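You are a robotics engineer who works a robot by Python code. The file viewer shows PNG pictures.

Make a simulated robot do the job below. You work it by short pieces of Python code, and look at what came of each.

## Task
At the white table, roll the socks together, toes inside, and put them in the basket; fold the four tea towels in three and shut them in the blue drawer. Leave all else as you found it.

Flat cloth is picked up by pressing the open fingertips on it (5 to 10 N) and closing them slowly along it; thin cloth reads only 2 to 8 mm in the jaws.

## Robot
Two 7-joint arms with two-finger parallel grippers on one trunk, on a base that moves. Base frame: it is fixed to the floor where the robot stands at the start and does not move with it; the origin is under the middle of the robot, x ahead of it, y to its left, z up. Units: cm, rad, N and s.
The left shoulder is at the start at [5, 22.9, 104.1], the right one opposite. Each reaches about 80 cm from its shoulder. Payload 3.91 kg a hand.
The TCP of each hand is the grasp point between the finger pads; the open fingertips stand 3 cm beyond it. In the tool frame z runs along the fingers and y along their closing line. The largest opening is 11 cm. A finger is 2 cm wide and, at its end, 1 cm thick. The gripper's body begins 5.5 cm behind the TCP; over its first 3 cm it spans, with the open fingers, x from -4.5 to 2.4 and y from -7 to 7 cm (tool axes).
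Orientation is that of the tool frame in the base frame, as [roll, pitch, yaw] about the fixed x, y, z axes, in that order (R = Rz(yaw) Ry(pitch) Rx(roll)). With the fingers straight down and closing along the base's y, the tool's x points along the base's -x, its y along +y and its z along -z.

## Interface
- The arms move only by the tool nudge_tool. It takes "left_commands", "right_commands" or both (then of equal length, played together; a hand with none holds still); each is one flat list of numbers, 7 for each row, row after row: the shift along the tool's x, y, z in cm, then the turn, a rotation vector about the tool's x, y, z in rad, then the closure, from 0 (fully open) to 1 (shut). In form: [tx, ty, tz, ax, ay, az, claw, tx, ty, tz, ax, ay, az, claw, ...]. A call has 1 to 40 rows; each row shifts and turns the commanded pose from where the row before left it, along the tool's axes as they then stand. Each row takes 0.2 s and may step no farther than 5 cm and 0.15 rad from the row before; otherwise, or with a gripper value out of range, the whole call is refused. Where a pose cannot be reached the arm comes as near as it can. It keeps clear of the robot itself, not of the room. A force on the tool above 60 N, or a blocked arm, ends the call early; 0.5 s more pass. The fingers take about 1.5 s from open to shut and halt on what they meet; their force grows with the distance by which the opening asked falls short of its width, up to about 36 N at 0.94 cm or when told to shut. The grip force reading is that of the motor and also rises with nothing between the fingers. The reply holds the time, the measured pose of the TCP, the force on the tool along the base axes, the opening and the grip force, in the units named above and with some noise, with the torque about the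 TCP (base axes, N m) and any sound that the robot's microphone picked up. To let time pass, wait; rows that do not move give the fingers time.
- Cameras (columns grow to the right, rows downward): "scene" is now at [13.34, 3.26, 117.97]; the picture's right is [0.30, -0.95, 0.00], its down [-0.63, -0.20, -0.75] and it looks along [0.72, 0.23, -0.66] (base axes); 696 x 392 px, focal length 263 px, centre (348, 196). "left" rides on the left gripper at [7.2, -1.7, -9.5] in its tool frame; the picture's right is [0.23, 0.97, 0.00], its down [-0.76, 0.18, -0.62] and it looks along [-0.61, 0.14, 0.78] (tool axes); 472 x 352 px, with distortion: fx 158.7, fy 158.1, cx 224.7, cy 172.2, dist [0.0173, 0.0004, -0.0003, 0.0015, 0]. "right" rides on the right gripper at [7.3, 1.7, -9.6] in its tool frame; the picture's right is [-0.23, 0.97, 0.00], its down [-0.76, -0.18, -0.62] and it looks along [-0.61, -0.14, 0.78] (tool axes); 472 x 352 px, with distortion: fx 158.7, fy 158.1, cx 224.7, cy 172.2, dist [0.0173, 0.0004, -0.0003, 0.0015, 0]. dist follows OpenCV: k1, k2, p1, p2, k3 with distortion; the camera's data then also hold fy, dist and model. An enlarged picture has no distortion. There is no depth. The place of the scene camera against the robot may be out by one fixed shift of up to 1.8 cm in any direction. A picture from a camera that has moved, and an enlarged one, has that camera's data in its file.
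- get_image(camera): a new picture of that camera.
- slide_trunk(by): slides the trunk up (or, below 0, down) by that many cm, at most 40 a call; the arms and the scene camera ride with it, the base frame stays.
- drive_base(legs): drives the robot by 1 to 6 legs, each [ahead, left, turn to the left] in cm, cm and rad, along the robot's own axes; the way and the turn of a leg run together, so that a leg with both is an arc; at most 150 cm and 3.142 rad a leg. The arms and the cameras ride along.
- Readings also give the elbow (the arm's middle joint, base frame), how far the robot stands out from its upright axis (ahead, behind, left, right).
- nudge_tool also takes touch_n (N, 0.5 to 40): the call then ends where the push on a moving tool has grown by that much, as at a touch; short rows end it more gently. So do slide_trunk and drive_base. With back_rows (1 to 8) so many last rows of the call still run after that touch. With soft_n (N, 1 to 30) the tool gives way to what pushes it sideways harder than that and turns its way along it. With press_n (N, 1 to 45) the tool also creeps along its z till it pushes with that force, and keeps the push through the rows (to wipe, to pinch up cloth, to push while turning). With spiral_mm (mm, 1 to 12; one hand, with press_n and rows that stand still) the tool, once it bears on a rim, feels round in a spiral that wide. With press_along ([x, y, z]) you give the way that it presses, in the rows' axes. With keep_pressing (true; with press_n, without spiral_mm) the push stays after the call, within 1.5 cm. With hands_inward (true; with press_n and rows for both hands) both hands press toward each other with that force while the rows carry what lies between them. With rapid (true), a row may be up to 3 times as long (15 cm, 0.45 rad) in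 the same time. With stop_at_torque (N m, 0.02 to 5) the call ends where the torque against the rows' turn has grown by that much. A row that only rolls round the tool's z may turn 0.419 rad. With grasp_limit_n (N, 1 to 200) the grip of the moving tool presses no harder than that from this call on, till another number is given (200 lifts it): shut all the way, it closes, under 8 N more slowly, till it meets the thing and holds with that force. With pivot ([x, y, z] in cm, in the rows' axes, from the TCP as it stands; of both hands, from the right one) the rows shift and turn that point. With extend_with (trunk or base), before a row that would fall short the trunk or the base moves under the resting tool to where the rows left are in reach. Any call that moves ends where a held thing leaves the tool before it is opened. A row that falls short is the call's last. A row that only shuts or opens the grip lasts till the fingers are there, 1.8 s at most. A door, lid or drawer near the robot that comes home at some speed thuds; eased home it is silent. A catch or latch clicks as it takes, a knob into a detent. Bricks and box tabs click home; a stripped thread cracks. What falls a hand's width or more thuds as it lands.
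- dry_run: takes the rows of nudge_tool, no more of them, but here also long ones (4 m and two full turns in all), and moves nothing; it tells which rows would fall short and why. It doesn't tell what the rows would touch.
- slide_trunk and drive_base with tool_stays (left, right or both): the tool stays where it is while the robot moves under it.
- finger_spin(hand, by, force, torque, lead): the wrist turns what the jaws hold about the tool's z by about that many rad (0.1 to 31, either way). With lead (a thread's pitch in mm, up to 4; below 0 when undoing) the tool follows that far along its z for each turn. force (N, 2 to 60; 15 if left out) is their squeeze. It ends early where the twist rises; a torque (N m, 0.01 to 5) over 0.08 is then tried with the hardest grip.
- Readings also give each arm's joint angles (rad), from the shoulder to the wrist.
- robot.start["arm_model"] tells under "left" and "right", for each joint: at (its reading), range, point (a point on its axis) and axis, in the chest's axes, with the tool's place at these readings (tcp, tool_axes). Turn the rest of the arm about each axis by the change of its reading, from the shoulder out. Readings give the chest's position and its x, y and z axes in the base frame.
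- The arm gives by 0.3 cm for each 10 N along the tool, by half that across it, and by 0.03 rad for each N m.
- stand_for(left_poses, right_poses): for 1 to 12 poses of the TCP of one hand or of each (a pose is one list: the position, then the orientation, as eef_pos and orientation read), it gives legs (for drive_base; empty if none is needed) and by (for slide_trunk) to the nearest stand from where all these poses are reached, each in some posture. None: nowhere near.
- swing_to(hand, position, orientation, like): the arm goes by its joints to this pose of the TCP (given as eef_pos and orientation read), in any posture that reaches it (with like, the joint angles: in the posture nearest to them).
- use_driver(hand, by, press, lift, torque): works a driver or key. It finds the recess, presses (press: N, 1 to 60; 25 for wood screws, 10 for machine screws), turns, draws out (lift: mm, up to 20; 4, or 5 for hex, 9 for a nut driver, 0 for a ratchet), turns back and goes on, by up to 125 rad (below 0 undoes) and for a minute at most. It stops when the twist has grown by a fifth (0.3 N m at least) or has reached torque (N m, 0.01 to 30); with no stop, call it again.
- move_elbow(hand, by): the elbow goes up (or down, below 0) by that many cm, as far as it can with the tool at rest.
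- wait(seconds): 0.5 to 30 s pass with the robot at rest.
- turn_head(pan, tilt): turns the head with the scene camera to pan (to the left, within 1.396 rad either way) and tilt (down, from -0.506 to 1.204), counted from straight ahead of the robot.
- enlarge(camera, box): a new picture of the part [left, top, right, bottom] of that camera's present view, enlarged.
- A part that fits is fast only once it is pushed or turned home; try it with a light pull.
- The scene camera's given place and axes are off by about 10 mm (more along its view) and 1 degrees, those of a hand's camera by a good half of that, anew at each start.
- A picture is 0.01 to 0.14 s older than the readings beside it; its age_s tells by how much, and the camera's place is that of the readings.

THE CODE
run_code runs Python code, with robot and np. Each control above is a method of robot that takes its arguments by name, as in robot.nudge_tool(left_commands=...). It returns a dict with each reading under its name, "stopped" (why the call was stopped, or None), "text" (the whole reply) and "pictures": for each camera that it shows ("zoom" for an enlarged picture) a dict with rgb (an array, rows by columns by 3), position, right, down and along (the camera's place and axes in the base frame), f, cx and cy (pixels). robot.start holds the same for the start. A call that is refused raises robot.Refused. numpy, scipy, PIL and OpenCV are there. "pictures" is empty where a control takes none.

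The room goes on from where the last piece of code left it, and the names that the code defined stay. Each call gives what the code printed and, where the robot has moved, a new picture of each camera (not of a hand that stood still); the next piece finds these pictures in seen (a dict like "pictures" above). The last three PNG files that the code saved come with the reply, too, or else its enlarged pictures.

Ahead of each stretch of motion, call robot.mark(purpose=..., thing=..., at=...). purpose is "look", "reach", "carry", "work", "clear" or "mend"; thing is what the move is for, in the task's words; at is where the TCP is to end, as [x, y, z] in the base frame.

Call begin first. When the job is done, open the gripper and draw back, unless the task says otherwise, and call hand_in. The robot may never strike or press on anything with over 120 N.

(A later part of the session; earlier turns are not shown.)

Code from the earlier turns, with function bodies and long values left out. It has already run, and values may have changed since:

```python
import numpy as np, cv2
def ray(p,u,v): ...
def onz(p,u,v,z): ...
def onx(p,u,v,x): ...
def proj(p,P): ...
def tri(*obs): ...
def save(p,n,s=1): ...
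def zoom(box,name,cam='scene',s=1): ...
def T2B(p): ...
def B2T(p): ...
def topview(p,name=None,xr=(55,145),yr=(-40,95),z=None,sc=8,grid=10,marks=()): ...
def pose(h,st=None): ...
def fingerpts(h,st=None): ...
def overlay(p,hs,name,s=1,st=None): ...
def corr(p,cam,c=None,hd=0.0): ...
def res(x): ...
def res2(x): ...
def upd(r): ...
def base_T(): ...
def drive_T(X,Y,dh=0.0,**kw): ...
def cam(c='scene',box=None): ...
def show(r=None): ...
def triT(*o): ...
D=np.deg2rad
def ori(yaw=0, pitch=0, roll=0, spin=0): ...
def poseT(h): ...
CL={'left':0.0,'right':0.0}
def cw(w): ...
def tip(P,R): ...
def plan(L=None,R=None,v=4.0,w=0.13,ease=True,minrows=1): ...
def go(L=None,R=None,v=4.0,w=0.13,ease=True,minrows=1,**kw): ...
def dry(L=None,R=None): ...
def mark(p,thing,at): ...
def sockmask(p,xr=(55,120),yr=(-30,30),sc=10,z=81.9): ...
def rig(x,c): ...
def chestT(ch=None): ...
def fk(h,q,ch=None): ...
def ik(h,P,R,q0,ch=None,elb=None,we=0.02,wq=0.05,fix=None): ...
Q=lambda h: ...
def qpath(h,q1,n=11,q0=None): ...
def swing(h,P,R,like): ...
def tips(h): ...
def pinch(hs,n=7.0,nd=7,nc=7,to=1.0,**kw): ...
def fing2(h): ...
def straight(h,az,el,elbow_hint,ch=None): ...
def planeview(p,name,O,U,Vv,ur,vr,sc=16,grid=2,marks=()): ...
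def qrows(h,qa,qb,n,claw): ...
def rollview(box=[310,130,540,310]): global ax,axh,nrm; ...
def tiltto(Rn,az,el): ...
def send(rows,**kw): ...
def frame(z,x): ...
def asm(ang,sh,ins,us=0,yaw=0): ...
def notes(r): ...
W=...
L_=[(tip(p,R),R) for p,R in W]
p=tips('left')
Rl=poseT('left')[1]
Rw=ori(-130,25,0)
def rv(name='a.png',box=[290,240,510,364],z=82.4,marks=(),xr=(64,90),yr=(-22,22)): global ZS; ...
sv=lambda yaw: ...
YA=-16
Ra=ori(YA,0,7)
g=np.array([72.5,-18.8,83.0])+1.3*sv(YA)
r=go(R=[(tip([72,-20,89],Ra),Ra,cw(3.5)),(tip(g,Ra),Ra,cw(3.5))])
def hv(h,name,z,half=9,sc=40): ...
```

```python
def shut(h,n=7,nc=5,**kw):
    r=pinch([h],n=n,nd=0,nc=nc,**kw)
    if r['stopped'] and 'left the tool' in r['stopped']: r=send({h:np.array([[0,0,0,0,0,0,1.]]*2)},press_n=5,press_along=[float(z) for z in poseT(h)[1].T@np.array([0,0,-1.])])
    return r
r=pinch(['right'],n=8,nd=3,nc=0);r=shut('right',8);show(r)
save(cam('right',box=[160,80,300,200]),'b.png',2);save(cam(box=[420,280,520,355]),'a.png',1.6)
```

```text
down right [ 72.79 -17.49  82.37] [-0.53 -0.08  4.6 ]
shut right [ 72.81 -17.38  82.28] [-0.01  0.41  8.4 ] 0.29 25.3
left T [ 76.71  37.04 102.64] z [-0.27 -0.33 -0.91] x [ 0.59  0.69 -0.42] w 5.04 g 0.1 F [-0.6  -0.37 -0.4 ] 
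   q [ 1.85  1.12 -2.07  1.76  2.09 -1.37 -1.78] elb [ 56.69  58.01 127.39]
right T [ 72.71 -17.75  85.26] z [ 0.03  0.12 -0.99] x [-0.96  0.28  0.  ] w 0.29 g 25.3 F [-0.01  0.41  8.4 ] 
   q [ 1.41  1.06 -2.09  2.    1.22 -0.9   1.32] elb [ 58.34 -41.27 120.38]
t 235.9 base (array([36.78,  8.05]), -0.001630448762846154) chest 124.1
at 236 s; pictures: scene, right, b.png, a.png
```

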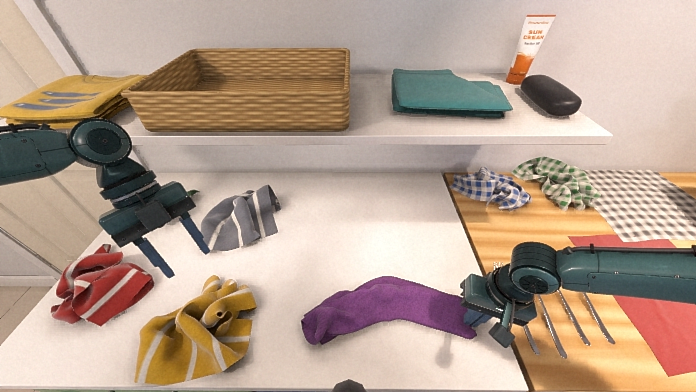

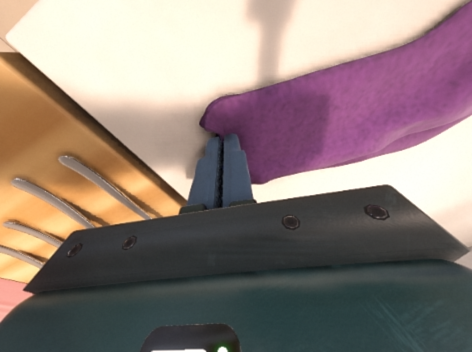

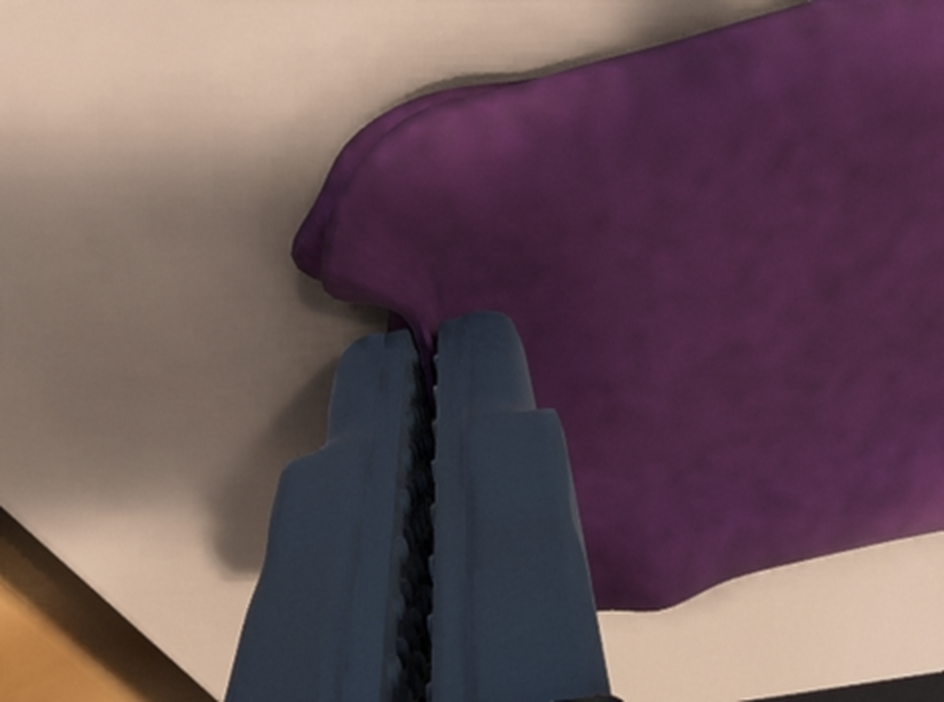

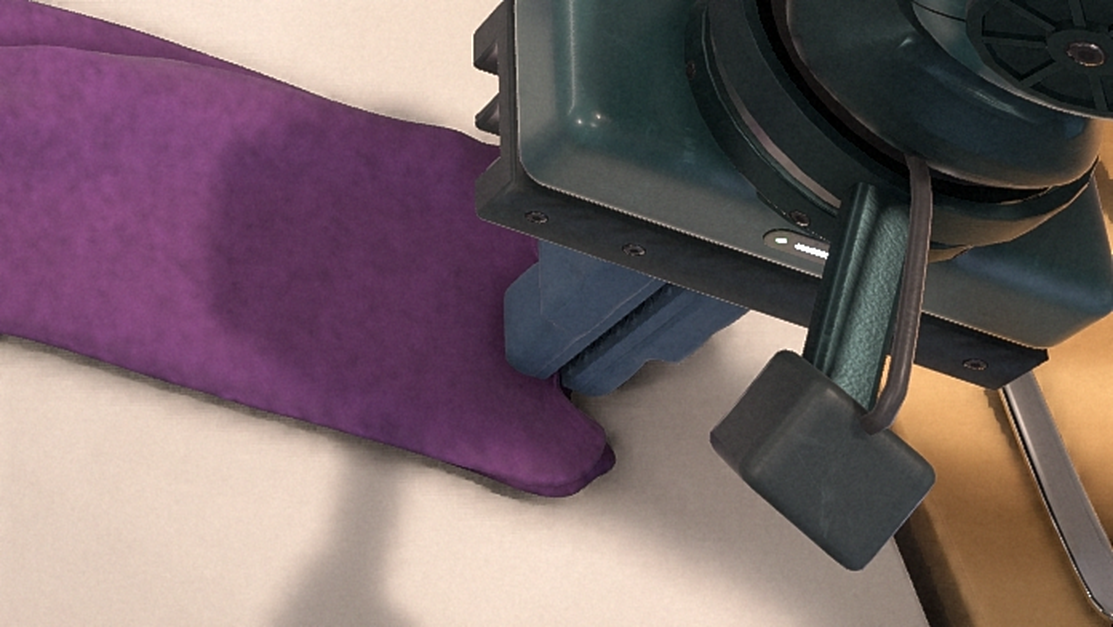

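```python
import inspect
print(CL)
print(poseT('right'), tips('right'))
p=cam('scene'); save(p,'s.png',2)
p=cam('right'); save(p,'r.png',2)
rv('t.png')
```

```text
{'left': 0.5454545454545454, 'right': 1.0}
(array([ 72.71, -17.75,  85.26]), array([[-0.96,  0.27,  0.03],
       [ 0.28,  0.95,  0.12],
       [ 0.  ,  0.13, -0.99]])) [ 72.81 -17.38  82.28]
at 236 s; pictures: s.png, r.png, t.png
```

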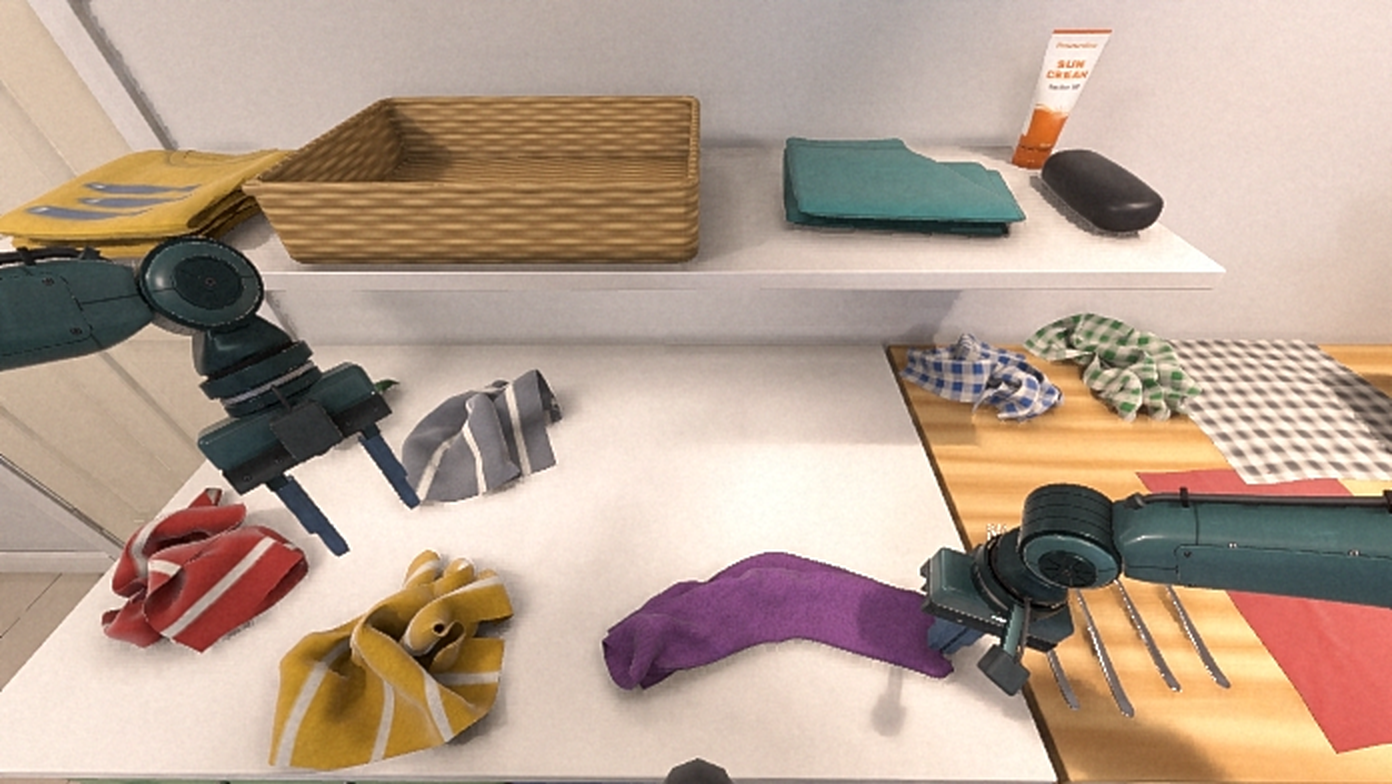

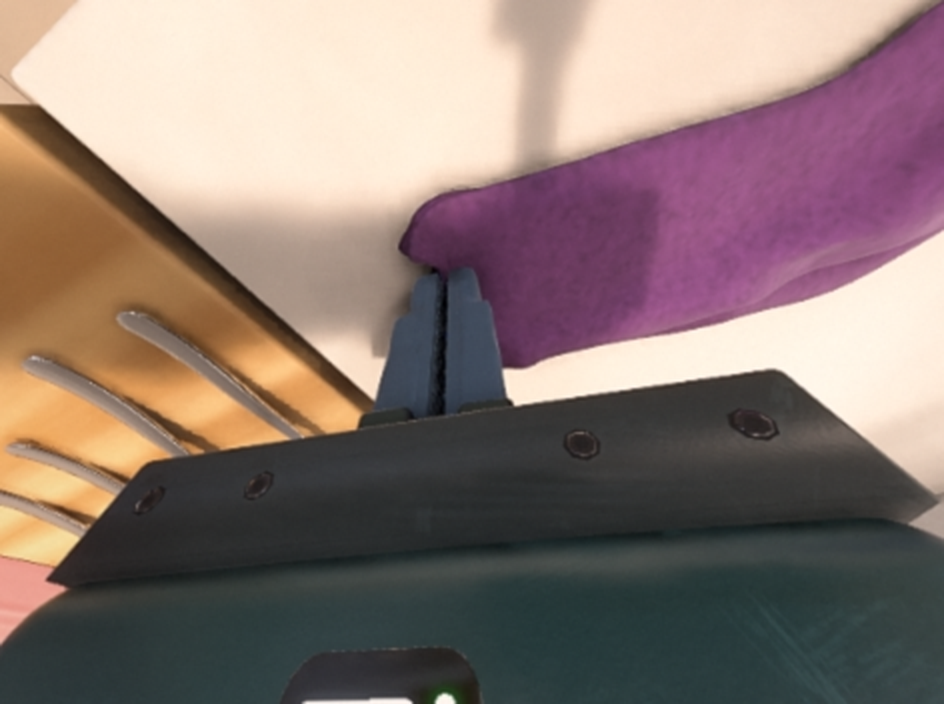

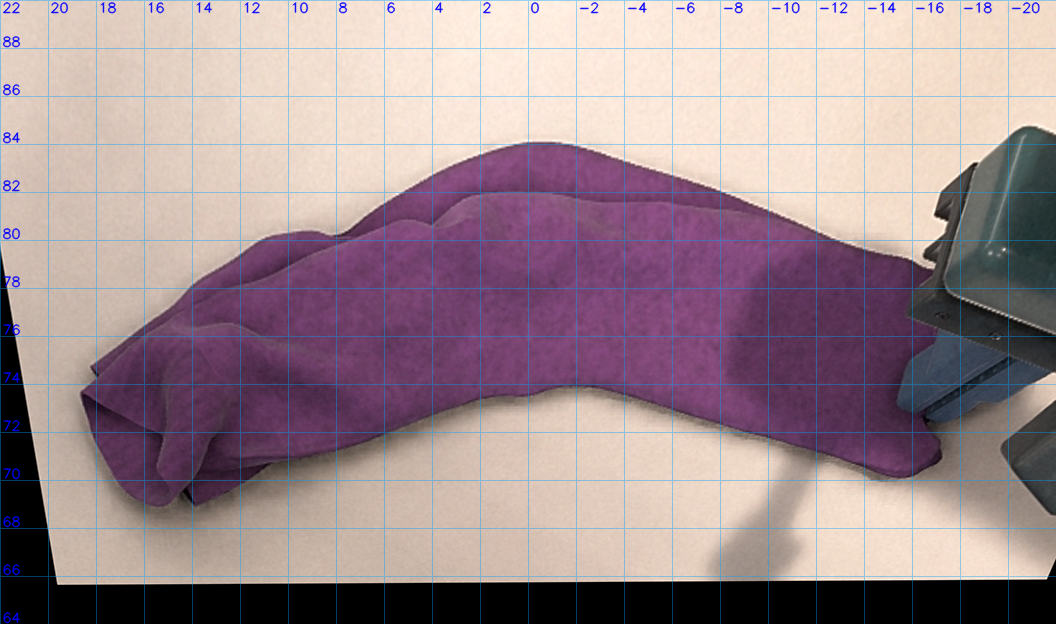

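```python
YA=-16
t0=tips('right'); s=sv(YA); print(s)
s=np.array([s[0],s[1],0.0])
R1=ori(YA,0,-5)
P1=t0+s*1.0+np.array([0,0,3.2])
mark('work','socks',tip(P1,R1))
r=go(R=[(tip(P1,R1),R1,1.0)],v=1.0,w=0.06,minrows=5)
p=cam('right',[130,60,330,230]); save(p,'r.png',1)
p=cam('scene',[420,270,520,350]); save(p,'s.png',1)
```

```text
[0.28 0.96 0.  ]
at 237 s; pictures: scene, right, r.png, s.png
```

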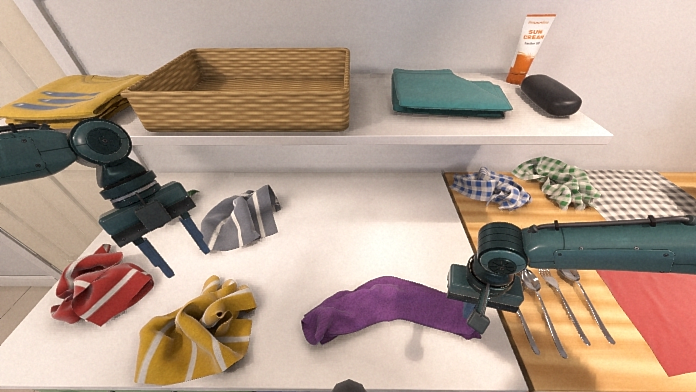

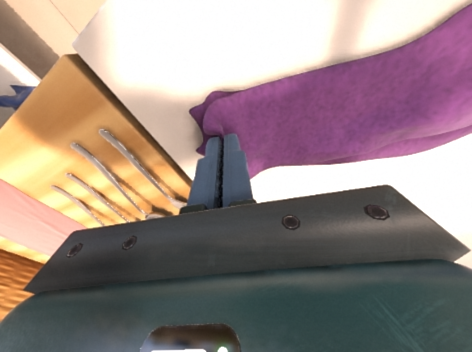

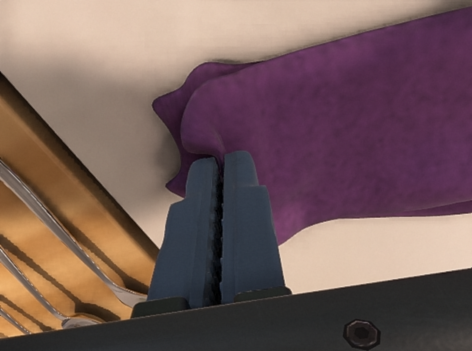

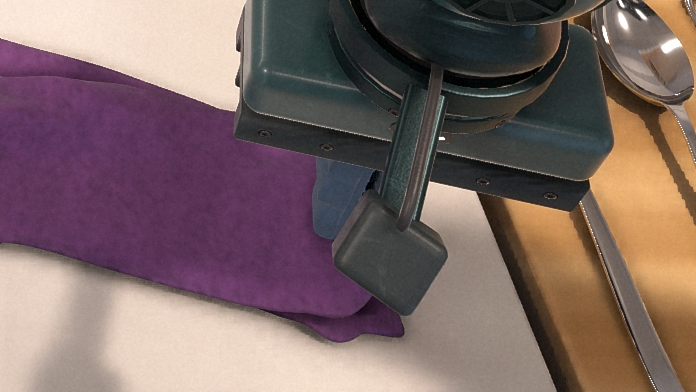

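```python
Ra=ori(YA,0,-20); Rb=ori(YA,0,-32)
Pa=t0+s*3.5; Pa[2]=85.1
Pb=t0+s*5.6; Pb[2]=83.6
print(dry(R=[(tip(Pa,Ra),Ra,1.0),(tip(Pb,Rb),Rb,1.0)])['text'][:200])
mark('work','socks',tip(Pb,Rb))
r=go(R=[(tip(Pa,Ra),Ra,1.0),(tip(Pb,Rb),Rb,1.0)],v=1.0,w=0.08)
show(r)
p=cam('right',[130,60,330,230]); save(p,'r.png',2)
p=cam('scene',[400,260,520,350]); save(p,'s.png',1)
```

```text
every row is in reach
every row is in reach
left T [ 76.74  36.99 102.65] z [-0.27 -0.33 -0.91] x [ 0.59  0.69 -0.42] w 5.04 g 0.1 F [-0.58 -0.28 -0.4 ] 
   q [ 1.85  1.12 -2.07  1.76  2.09 -1.37 -1.78] elb [ 56.78  58.01 127.4 ]
right T [ 74.75 -10.48  86.14] z [-0.14 -0.51 -0.85] x [-0.96  0.27 -0.  ] w 0.26 g 24.1 F [ 0.35 -0.7   0.9 ] 
   q [ 1.42  0.39 -2.1   1.67  1.39 -1.56  1.65] elb [ 70.94 -25.2  118.6 ]
t 239.5 base (array([36.78,  8.05]), -0.001630448762846154) chest 124.15
at 239 s; pictures: scene, right, r.png, s.png
```

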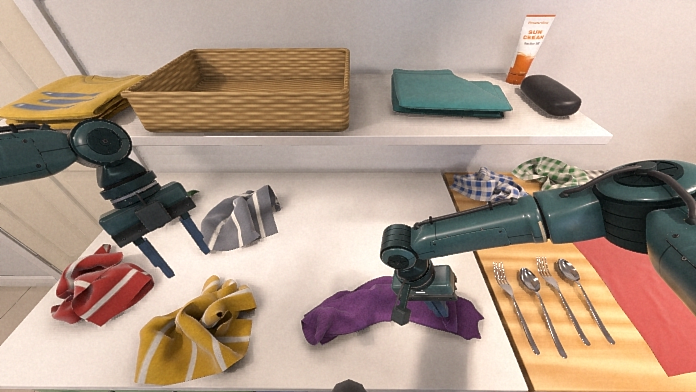

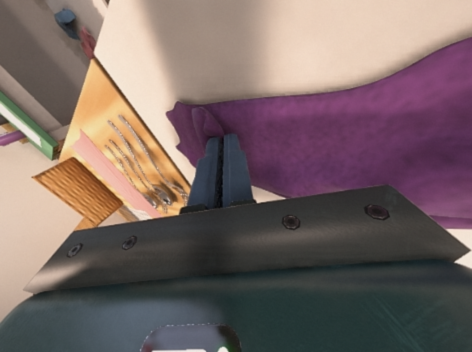

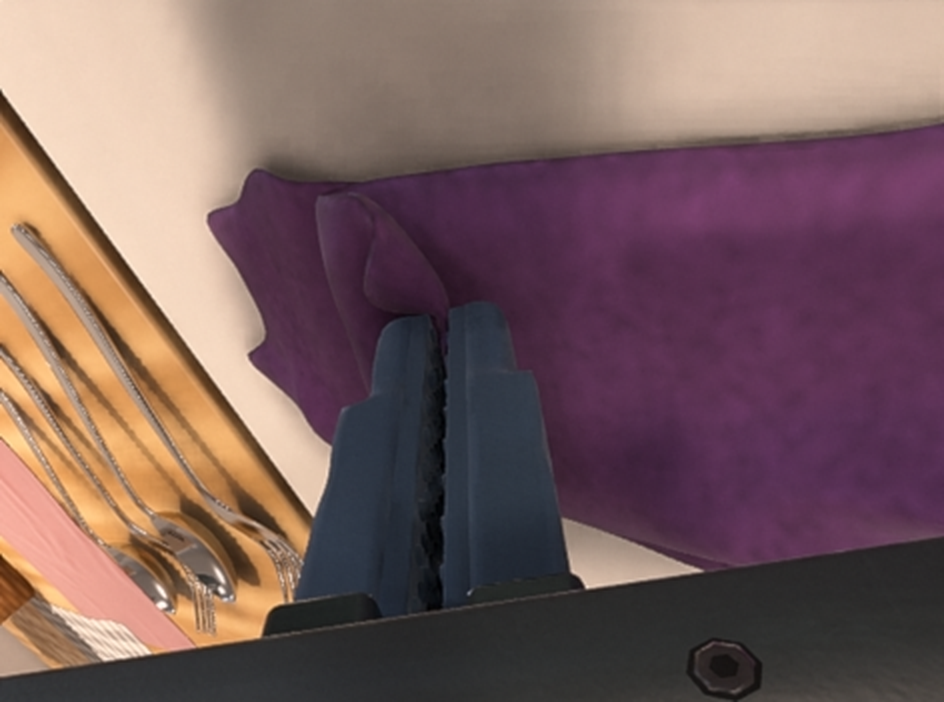

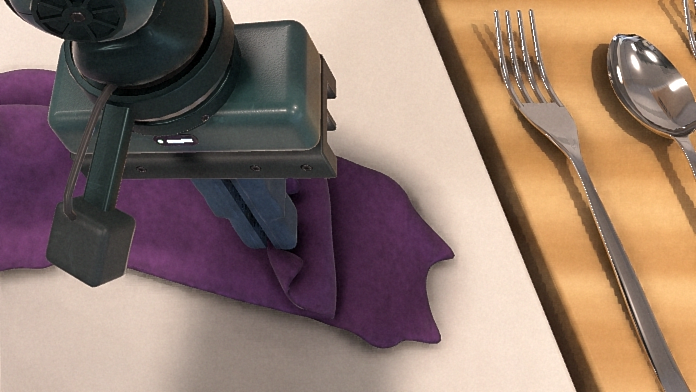

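```python
rv('t.png',box=[400,270,520,350],z=82.1,xr=(66,84),yr=(-24,-4))
hv('right','h.png',82.1)
```

```text
at 239 s; pictures: t.png, h.png
```

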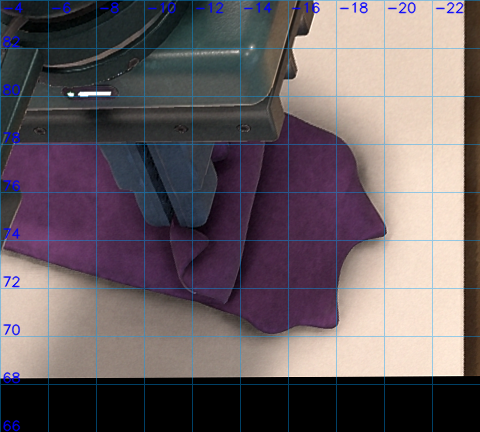

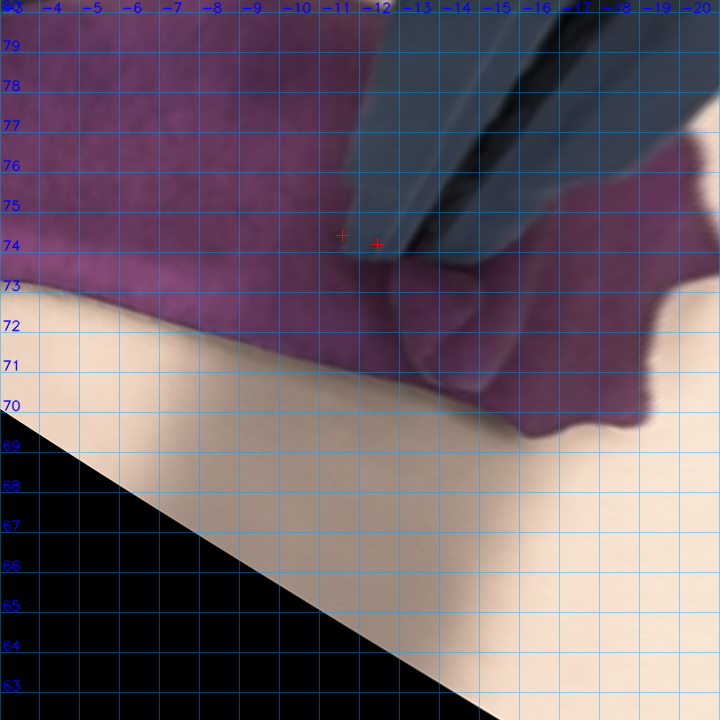

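```python
Pc,Rc=poseT('right'); tb=tips('right')
mark('clear','socks',Pc-Rc[:,2]*2)
Rg=ori(YA,0,2)
G=np.array([73.9,-17.6,82.75])
Rm=ori(YA,0,-20)
wp=[(Pc,Rc,cw(1.3))]
r=go(R=wp,minrows=2)
mark('reach','socks',tip(G,Rg))
wp=[(Pc-Rc[:,2]*1.6+np.array([0,0,0.5]),Rc,cw(1.5)),(tip(np.array([74.2,-14.0,86.0]),Rm),Rm,cw(3.0)),(tip(G+[0,0,1.8],Rg),Rg,cw(3.2)),(tip(G,Rg),Rg,cw(3.2))]
r=go(R=wp,v=1.6,w=0.1)
show(r)
hv('right','h.png',82.1)
p=cam('right',[130,60,330,230]); save(p,'r.png',2)
```

```text
left T [ 76.74  37.01 102.64] z [-0.27 -0.33 -0.91] x [ 0.59  0.69 -0.42] w 5.04 g 0.0 F [-0.48 -0.3  -0.4 ] 
   q [ 1.85  1.12 -2.07  1.76  2.09 -1.37 -1.78] elb [ 56.7   58.01 127.4 ]
right T [ 73.9  -17.74  85.74] z [ 0.01  0.04 -1.  ] x [-0.96  0.27  0.  ] w 3.24 g 0.0 F [-0.19  0.05  0.7 ] 
   q [ 1.41  1.   -2.05  1.96  1.23 -1.01  1.35] elb [ 60.04 -40.12 120.29]
t 242.7 base (array([36.78,  8.05]), -0.001630448762846154) chest 124.15
at 243 s; pictures: scene, right, h.png, r.png
```

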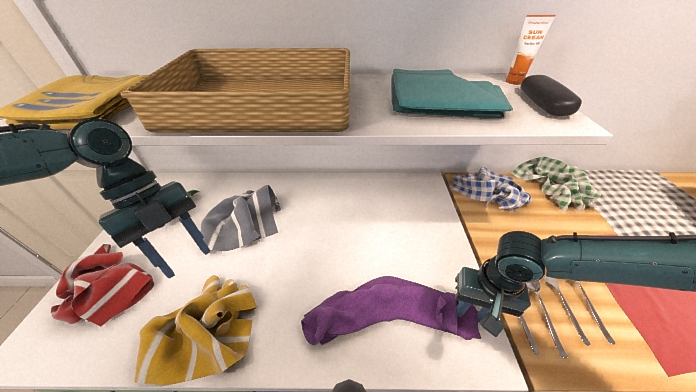

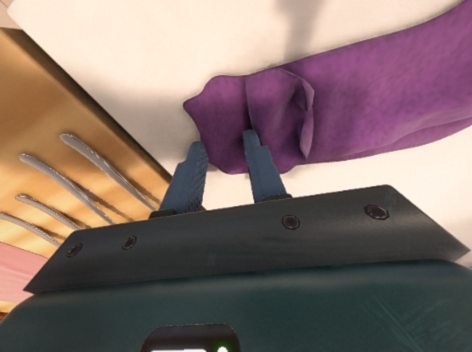

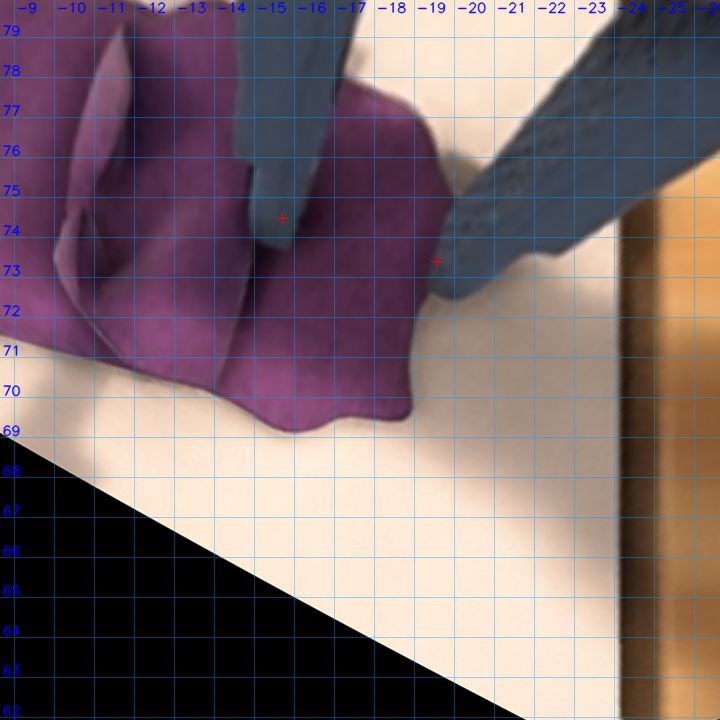

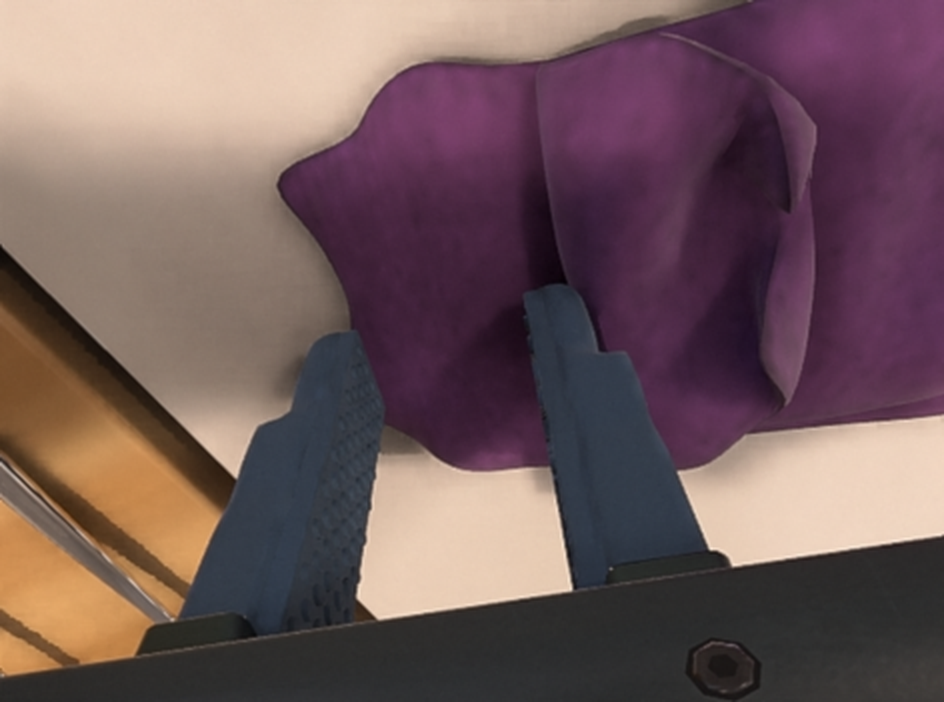

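```python
mark('work','socks',poseT('right')[0])
r=pinch(['right'],n=7,nd=4,nc=6)
show(r); print(tips('right'))
p=cam('right',[130,60,330,230]); save(p,'r.png',2)
```

```text
down right [ 73.97 -17.59  82.21] [-0.7  -0.35  6.  ]
shut right [ 74.   -17.53  82.14] [-1.17  0.69  7.5 ] 0.34 36.1
left T [ 76.76  37.07 102.67] z [-0.27 -0.33 -0.91] x [ 0.59  0.69 -0.42] w 5.04 g 0.0 F [-0.36 -0.22 -0.4 ] 
   q [ 1.85  1.12 -2.07  1.76  2.09 -1.37 -1.78] elb [ 56.79  58.01 127.4 ]
right T [ 73.98 -17.64  85.14] z [ 0.01  0.04 -1.  ] x [-0.96  0.27  0.  ] w 0.34 g 36.1 F [-1.17  0.69  7.5 ] 
   q [ 1.39  0.99 -2.05  1.94  1.22 -1.    1.35] elb [ 60.2  -39.95 119.91]
t 246.5 base (array([36.77,  8.05]), -0.001630448762846154) chest 124.14
[ 74.   -17.53  82.14]
at 246 s; pictures: scene, right, r.png
```

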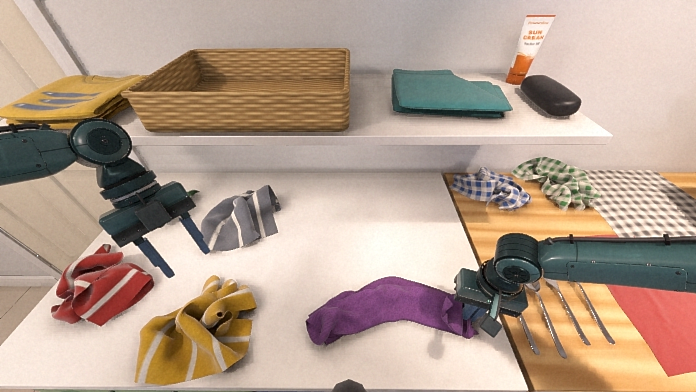

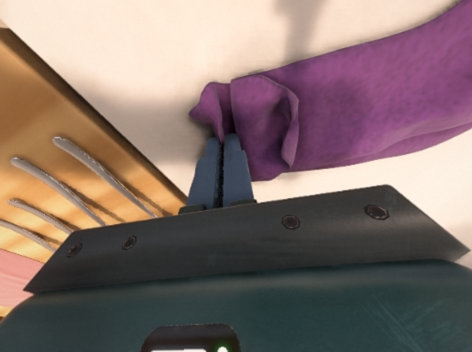

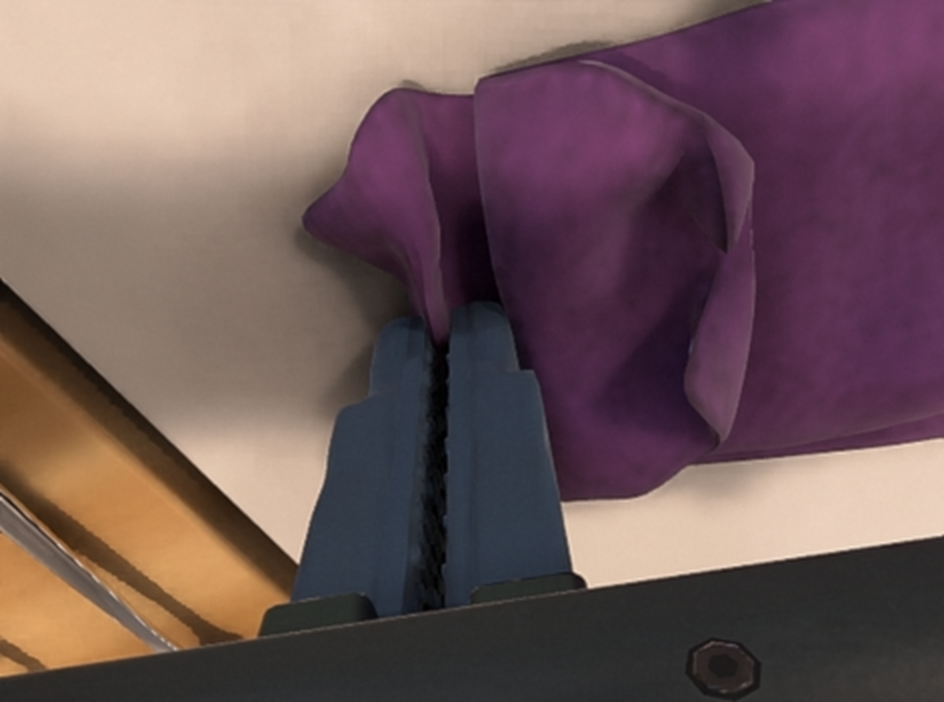

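```python
t0=tips('right')
def arcwp(t0,s,pts,yaw,cl=1.0):
    out=[]
    for a,z,ro in pts:
        P=t0+s*a; P[2]=z; Rr=ori(yaw,0,ro); out.append((tip(P,Rr),Rr,cl))
    return out
wp=arcwp(t0,s,[(0.8,84.6,-3),(3.6,86.2,-14),(6.6,85.7,-25),(8.6,83.9,-33)],YA)
print(dry(R=wp)['text'][:100])
mark('work','socks',wp[-1][0])
r=go(R=wp,v=1.0,w=0.08)
show(r)
p=cam('right',[130,60,330,230]); save(p,'r.png',2)
p=cam('scene',[380,260,500,350]); save(p,'s.png',1)
```

```text
every row is in reach
every row is in reach
left T [ 76.77  37.04 102.67] z [-0.27 -0.33 -0.91] x [ 0.59  0.69 -0.42] w 5.04 g 0.0 F [-0.38 -0.32 -0.3 ] 
   q [ 1.85  1.12 -2.07  1.76  2.09 -1.38 -1.78] elb [ 56.78  57.98 127.31]
right T [76.74 -7.78 86.14] z [-0.15 -0.52 -0.84] x [-0.96  0.28 -0.  ] w 0.31 g 36.0 F [ 0.45 -0.72  1.2 ] 
   q [ 1.39  0.29 -2.06  1.53  1.42 -1.61  1.61] elb [ 71.71 -22.31 117.8 ]
t 249.8 base (array([36.78,  8.05]), -0.001630448762846154) chest 124.05
at 250 s; pictures: scene, right, r.png, s.png
```

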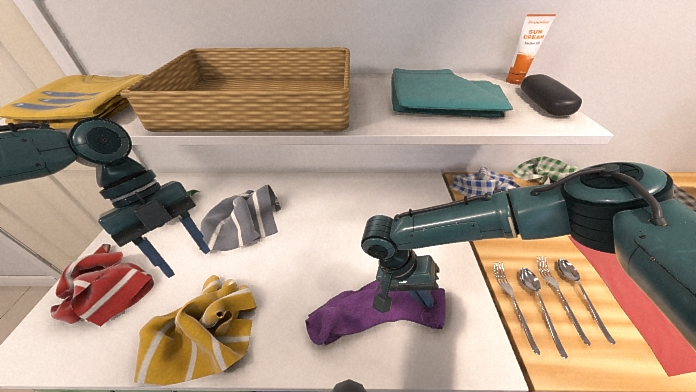

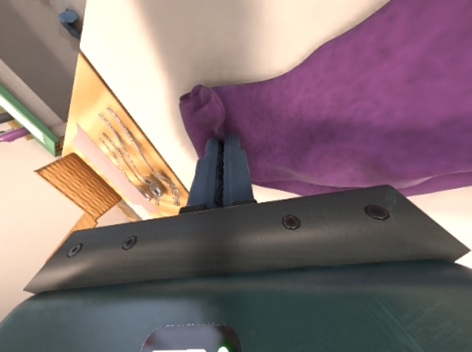

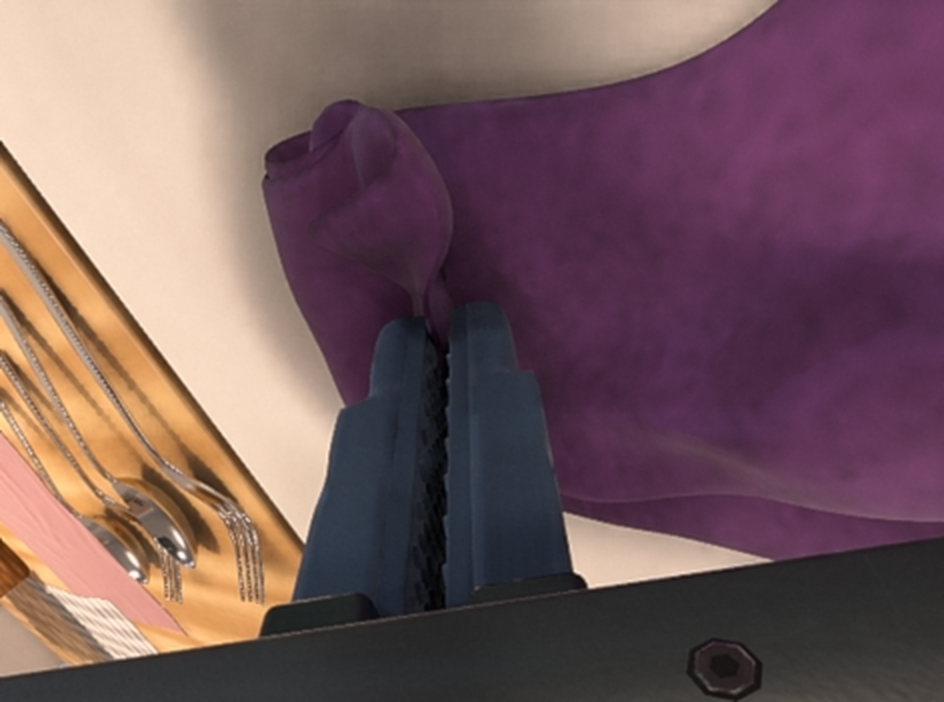

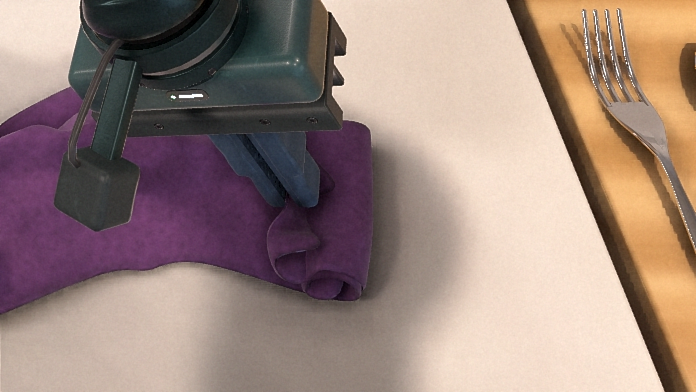

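```python
Pc,Rc=poseT('right')
mark('clear','socks',Pc-Rc[:,2]*2)
r=go(R=[(Pc,Rc,cw(1.3))],minrows=2)
Rg=ori(YA,0,15); Rm=ori(YA,0,-18)
G=np.array([75.4,-12.2,86.3])
mark('reach','socks',tip(G,Rg))
wp=[(Pc-Rc[:,2]*1.8+np.array([0,0,0.5]),Rc,cw(1.5)),(tip(np.array([76.2,-9.5,87.0]),Rm),Rm,cw(3.5)),(tip(G,Rg),Rg,cw(4.5))]
r=go(R=wp,v=1.6,w=0.12)
hv('right','h.png',82.8)
p=cam('right',[130,60,330,230]); save(p,'r.png',2)
rv('t.png',box=[370,260,490,350],z=82.8,xr=(66,86),yr=(-20,4))
```

```text
at 258 s; pictures: scene, right, h.png, r.png, t.png
```

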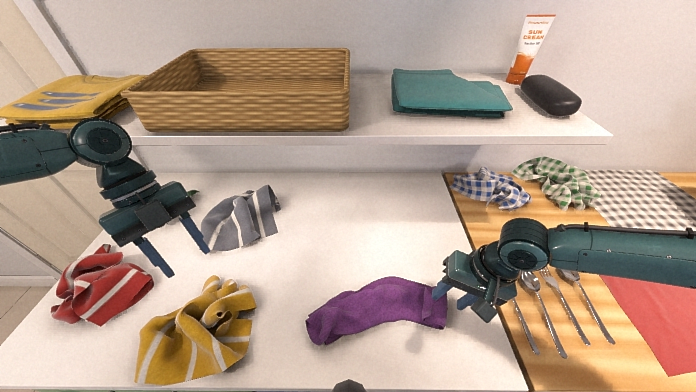

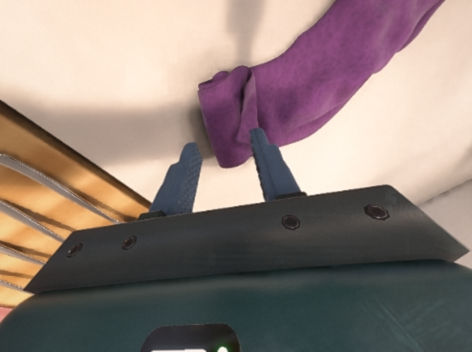

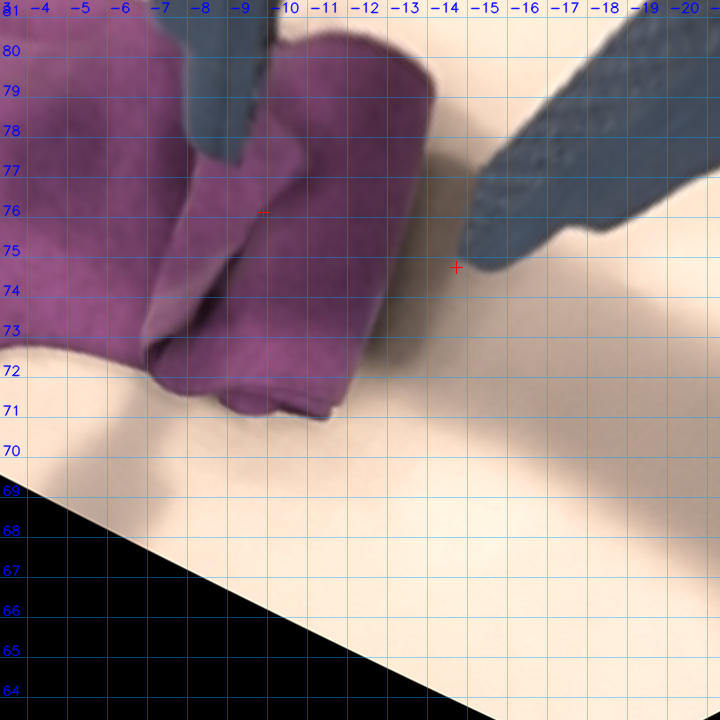

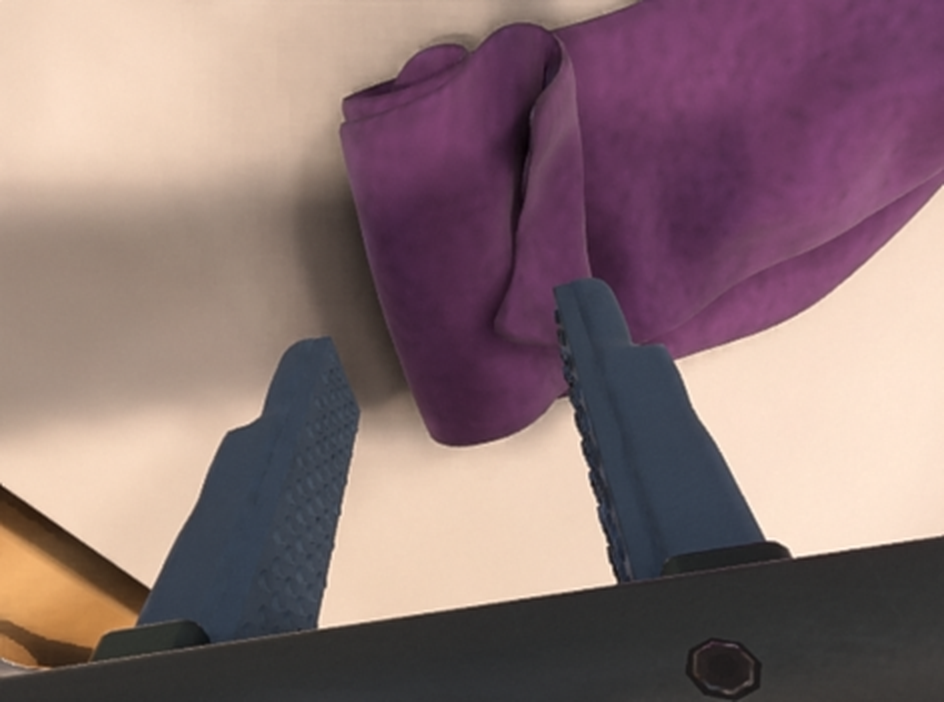

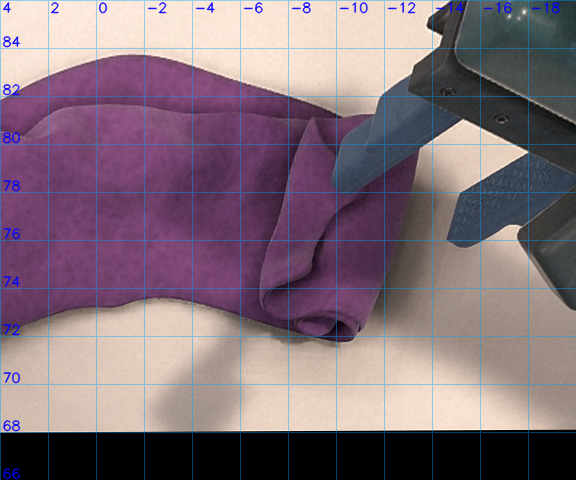

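```python
def edge_grip(h,E,yaw,phi=20,w=3.2,zt=82.05,shift=0.7,pre=None,limit=None,back=0.2):
    # E: middle of the roll's rear edge (x,y)
    s=np.array([*sv(yaw)[:2],0.0]); Rg=ori(yaw,0,phi)
    C=np.array([E[0],E[1],0.0])+s*(w/2*np.cos(phi*D)-back); C[2]=zt+(w/2+1)*np.sin(phi*D)
    wp=(pre or [])+[(tip(C+[0,0,1.5],Rg),Rg,cw(w)),(tip(C,Rg),Rg,cw(w))]
    k='L' if h=='left' else 'R'
    mark('reach','socks',tip(C,Rg))
    r=go(**{k:wp},v=1.3,w=0.12)
    print('down',tips(h),r['stopped'],notes(r))
    C2=C+s*shift-[0,0,0.3*np.sin(phi*D)/np.sin(20*D)]
    mark('work','socks',tip(C2,Rg))
    r=go(**{k:[(tip(C2,Rg),Rg,1.0)]},minrows=5,ease=False)
    return r
r=edge_grip('right',(75.3,-13.0),-16)
show(r); print(tips('right'))
p=cam('right',[130,60,330,230]); save(p,'r.png',2)
p=cam('scene',[380,260,500,350]); save(p,'s.png',1)
```

```text
Traceback (most recent call last):
  File "code90", line 14, in <module>
    r=edge_grip('right',(75.3,-13.0),-16)
  File "code90", line 4, in edge_grip
    C=np.array([E[0],E[1],0.0])+s*(w/2*np.cos(phi*D)-back); C[2]=zt+(w/2+1)*np.sin(phi*D)
                                              ~~~^~
TypeError: unsupported operand type(s) for *: 'int' and 'numpy.ufunc'
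at 258 s; pictures: none, as the robot has not moved
```

```python
def edge_grip(h,E,yaw,phi=20,w=3.2,zt=82.05,shift=0.7,pre=None,back=0.2):
    s=np.array([*sv(yaw)[:2],0.0]); Rg=ori(yaw,0,phi)
    C=np.array([E[0],E[1],0.0])+s*(w/2*np.cos(D(phi))-back); C[2]=zt+(w/2+1)*np.sin(D(phi))
    wp=(pre or [])+[(tip(C+[0,0,1.5],Rg),Rg,cw(w)),(tip(C,Rg),Rg,cw(w))]
    k='L' if h=='left' else 'R'
    mark('reach','socks',tip(C,Rg))
    r=go(**{k:wp},v=1.3,w=0.12)
    print('down',tips(h),r['stopped'])
    C2=C+s*shift-np.array([0,0,0.3*np.sin(D(phi))/np.sin(D(20))])
    mark('work','socks',tip(C2,Rg))
    r=go(**{k:[(tip(C2,Rg),Rg,1.0)]},minrows=5,ease=False)
    return r
print(tips('right'), CL)
r=edge_grip('right',(75.3,-13.0),-16)
show(r); print(tips('right'))
p=cam('right',[130,60,330,230]); save(p,'r.png',2)
p=cam('scene',[380,260,500,350]); save(p,'s.png',1)
```

```text
[ 75.43 -12.31  86.28] {'left': 0.5454545454545454, 'right': 0.5909090909090908}
down [ 75.61 -11.67  82.96] None
left T [ 76.72  37.07 102.66] z [-0.27 -0.33 -0.91] x [ 0.59  0.69 -0.42] w 5.04 g 0.0 F [-0.6  -0.37 -0.4 ] 
   q [ 1.85  1.12 -2.07  1.76  2.09 -1.37 -1.78] elb [ 56.79  57.99 127.39]
right T [ 75.72 -12.04  85.63] z [ 0.09  0.33 -0.94] x [-0.96  0.27  0.01] w 0.89 g 36.5 F [-1.11  1.39  5.3 ] 
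   q [ 1.28  1.   -1.93  1.92  1.31 -0.74  1.25] elb [ 59.51 -40.1  118.3 ]
t 260.3 base (array([36.78,  8.05]), -0.001630448762846154) chest 124.19
[ 75.98 -11.04  82.82]
at 260 s; pictures: scene, right, r.png, s.png
```

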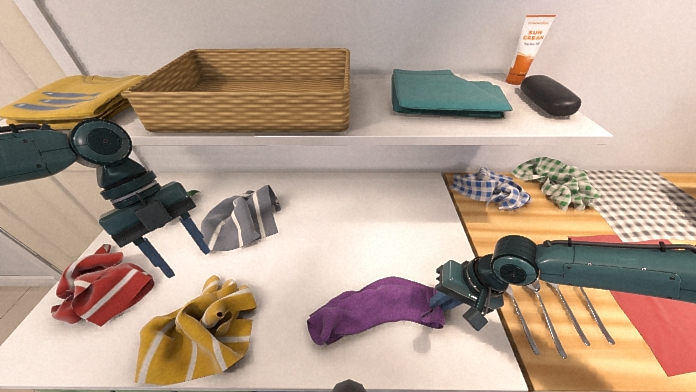

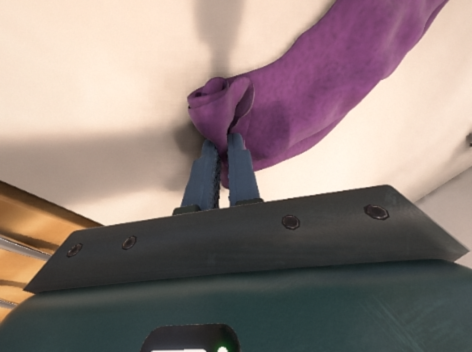

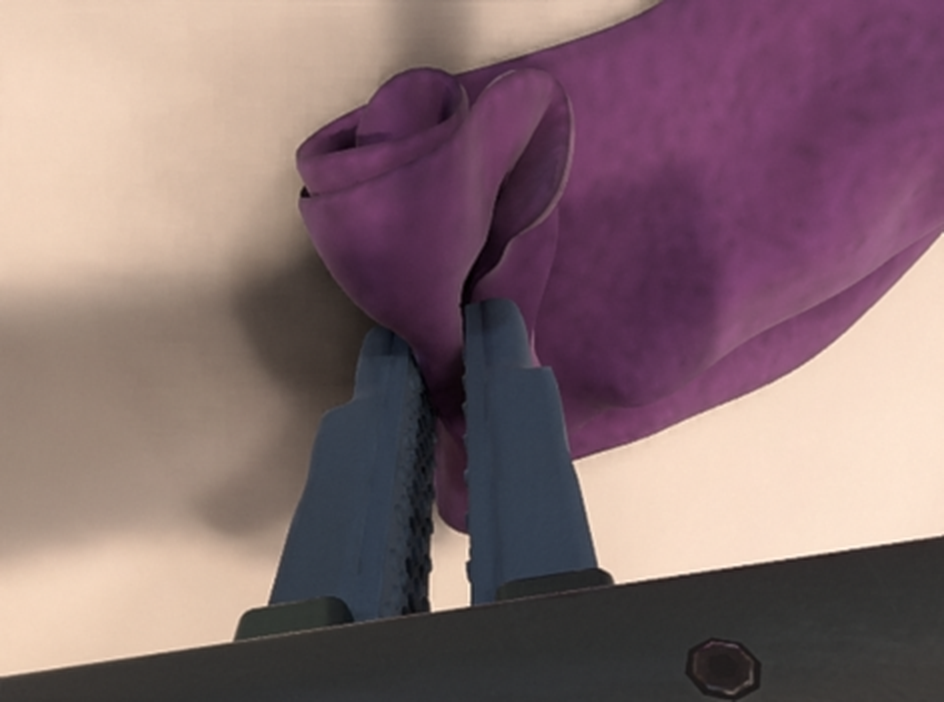

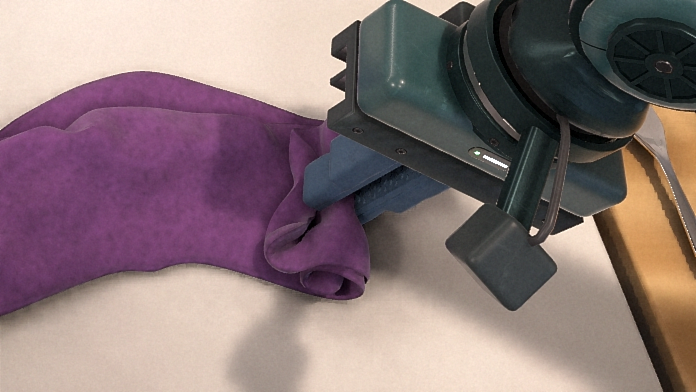

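```python
def flip(h,pts,v=1.1,w=0.12,run=True):
    # pts: (x,y,z,yaw,roll) of the fingertips
    wp=[(tip(np.array(p[:3],float),ori(p[3],0,p[4])),ori(p[3],0,p[4]),1.0) for p in pts]
    k='L' if h=='left' else 'R'
    d=dry(**{k:wp})
    if 'every row' not in d['text'] or not run: return None
    mark('work','socks',wp[-1][0])
    return go(**{k:wp},v=v,w=w)
r=flip('right',[(76.1,-10.6,84.4,-16,10),(76.5,-8.8,85.3,-14,-12),(77.0,-6.6,85.1,-11,-32),(77.3,-5.0,84.1,-8,-48)])
show(r); print(tips('right'))
p=cam('right',[130,60,330,230]); save(p,'r.png',2)
p=cam('scene',[350,260,470,350]); save(p,'s.png',1)
```

```text
every row is in reach
left T [ 76.74  37.07 102.66] z [-0.27 -0.33 -0.91] x [ 0.59  0.69 -0.42] w 5.04 g 0.1 F [-0.5 -0.4 -0.3] 
   q [ 1.85  1.12 -2.07  1.76  2.09 -1.37 -1.78] elb [ 56.79  57.99 127.39]
right T [77.53 -2.84 85.86] z [-0.1  -0.74 -0.67] x [-0.99  0.14 -0.  ] w 0.79 g 34.7 F [ 0.89 -1.03  2.1 ] 
   q [ 1.31 -0.02 -2.12  1.22  1.42 -1.82  1.49] elb [ 71.81 -12.58 115.21]
t 262.9 base (array([36.78,  8.05]), -0.001630448762846154) chest 124.14
[77.22 -5.06 83.86]
at 263 s; pictures: scene, right, r.png, s.png
```

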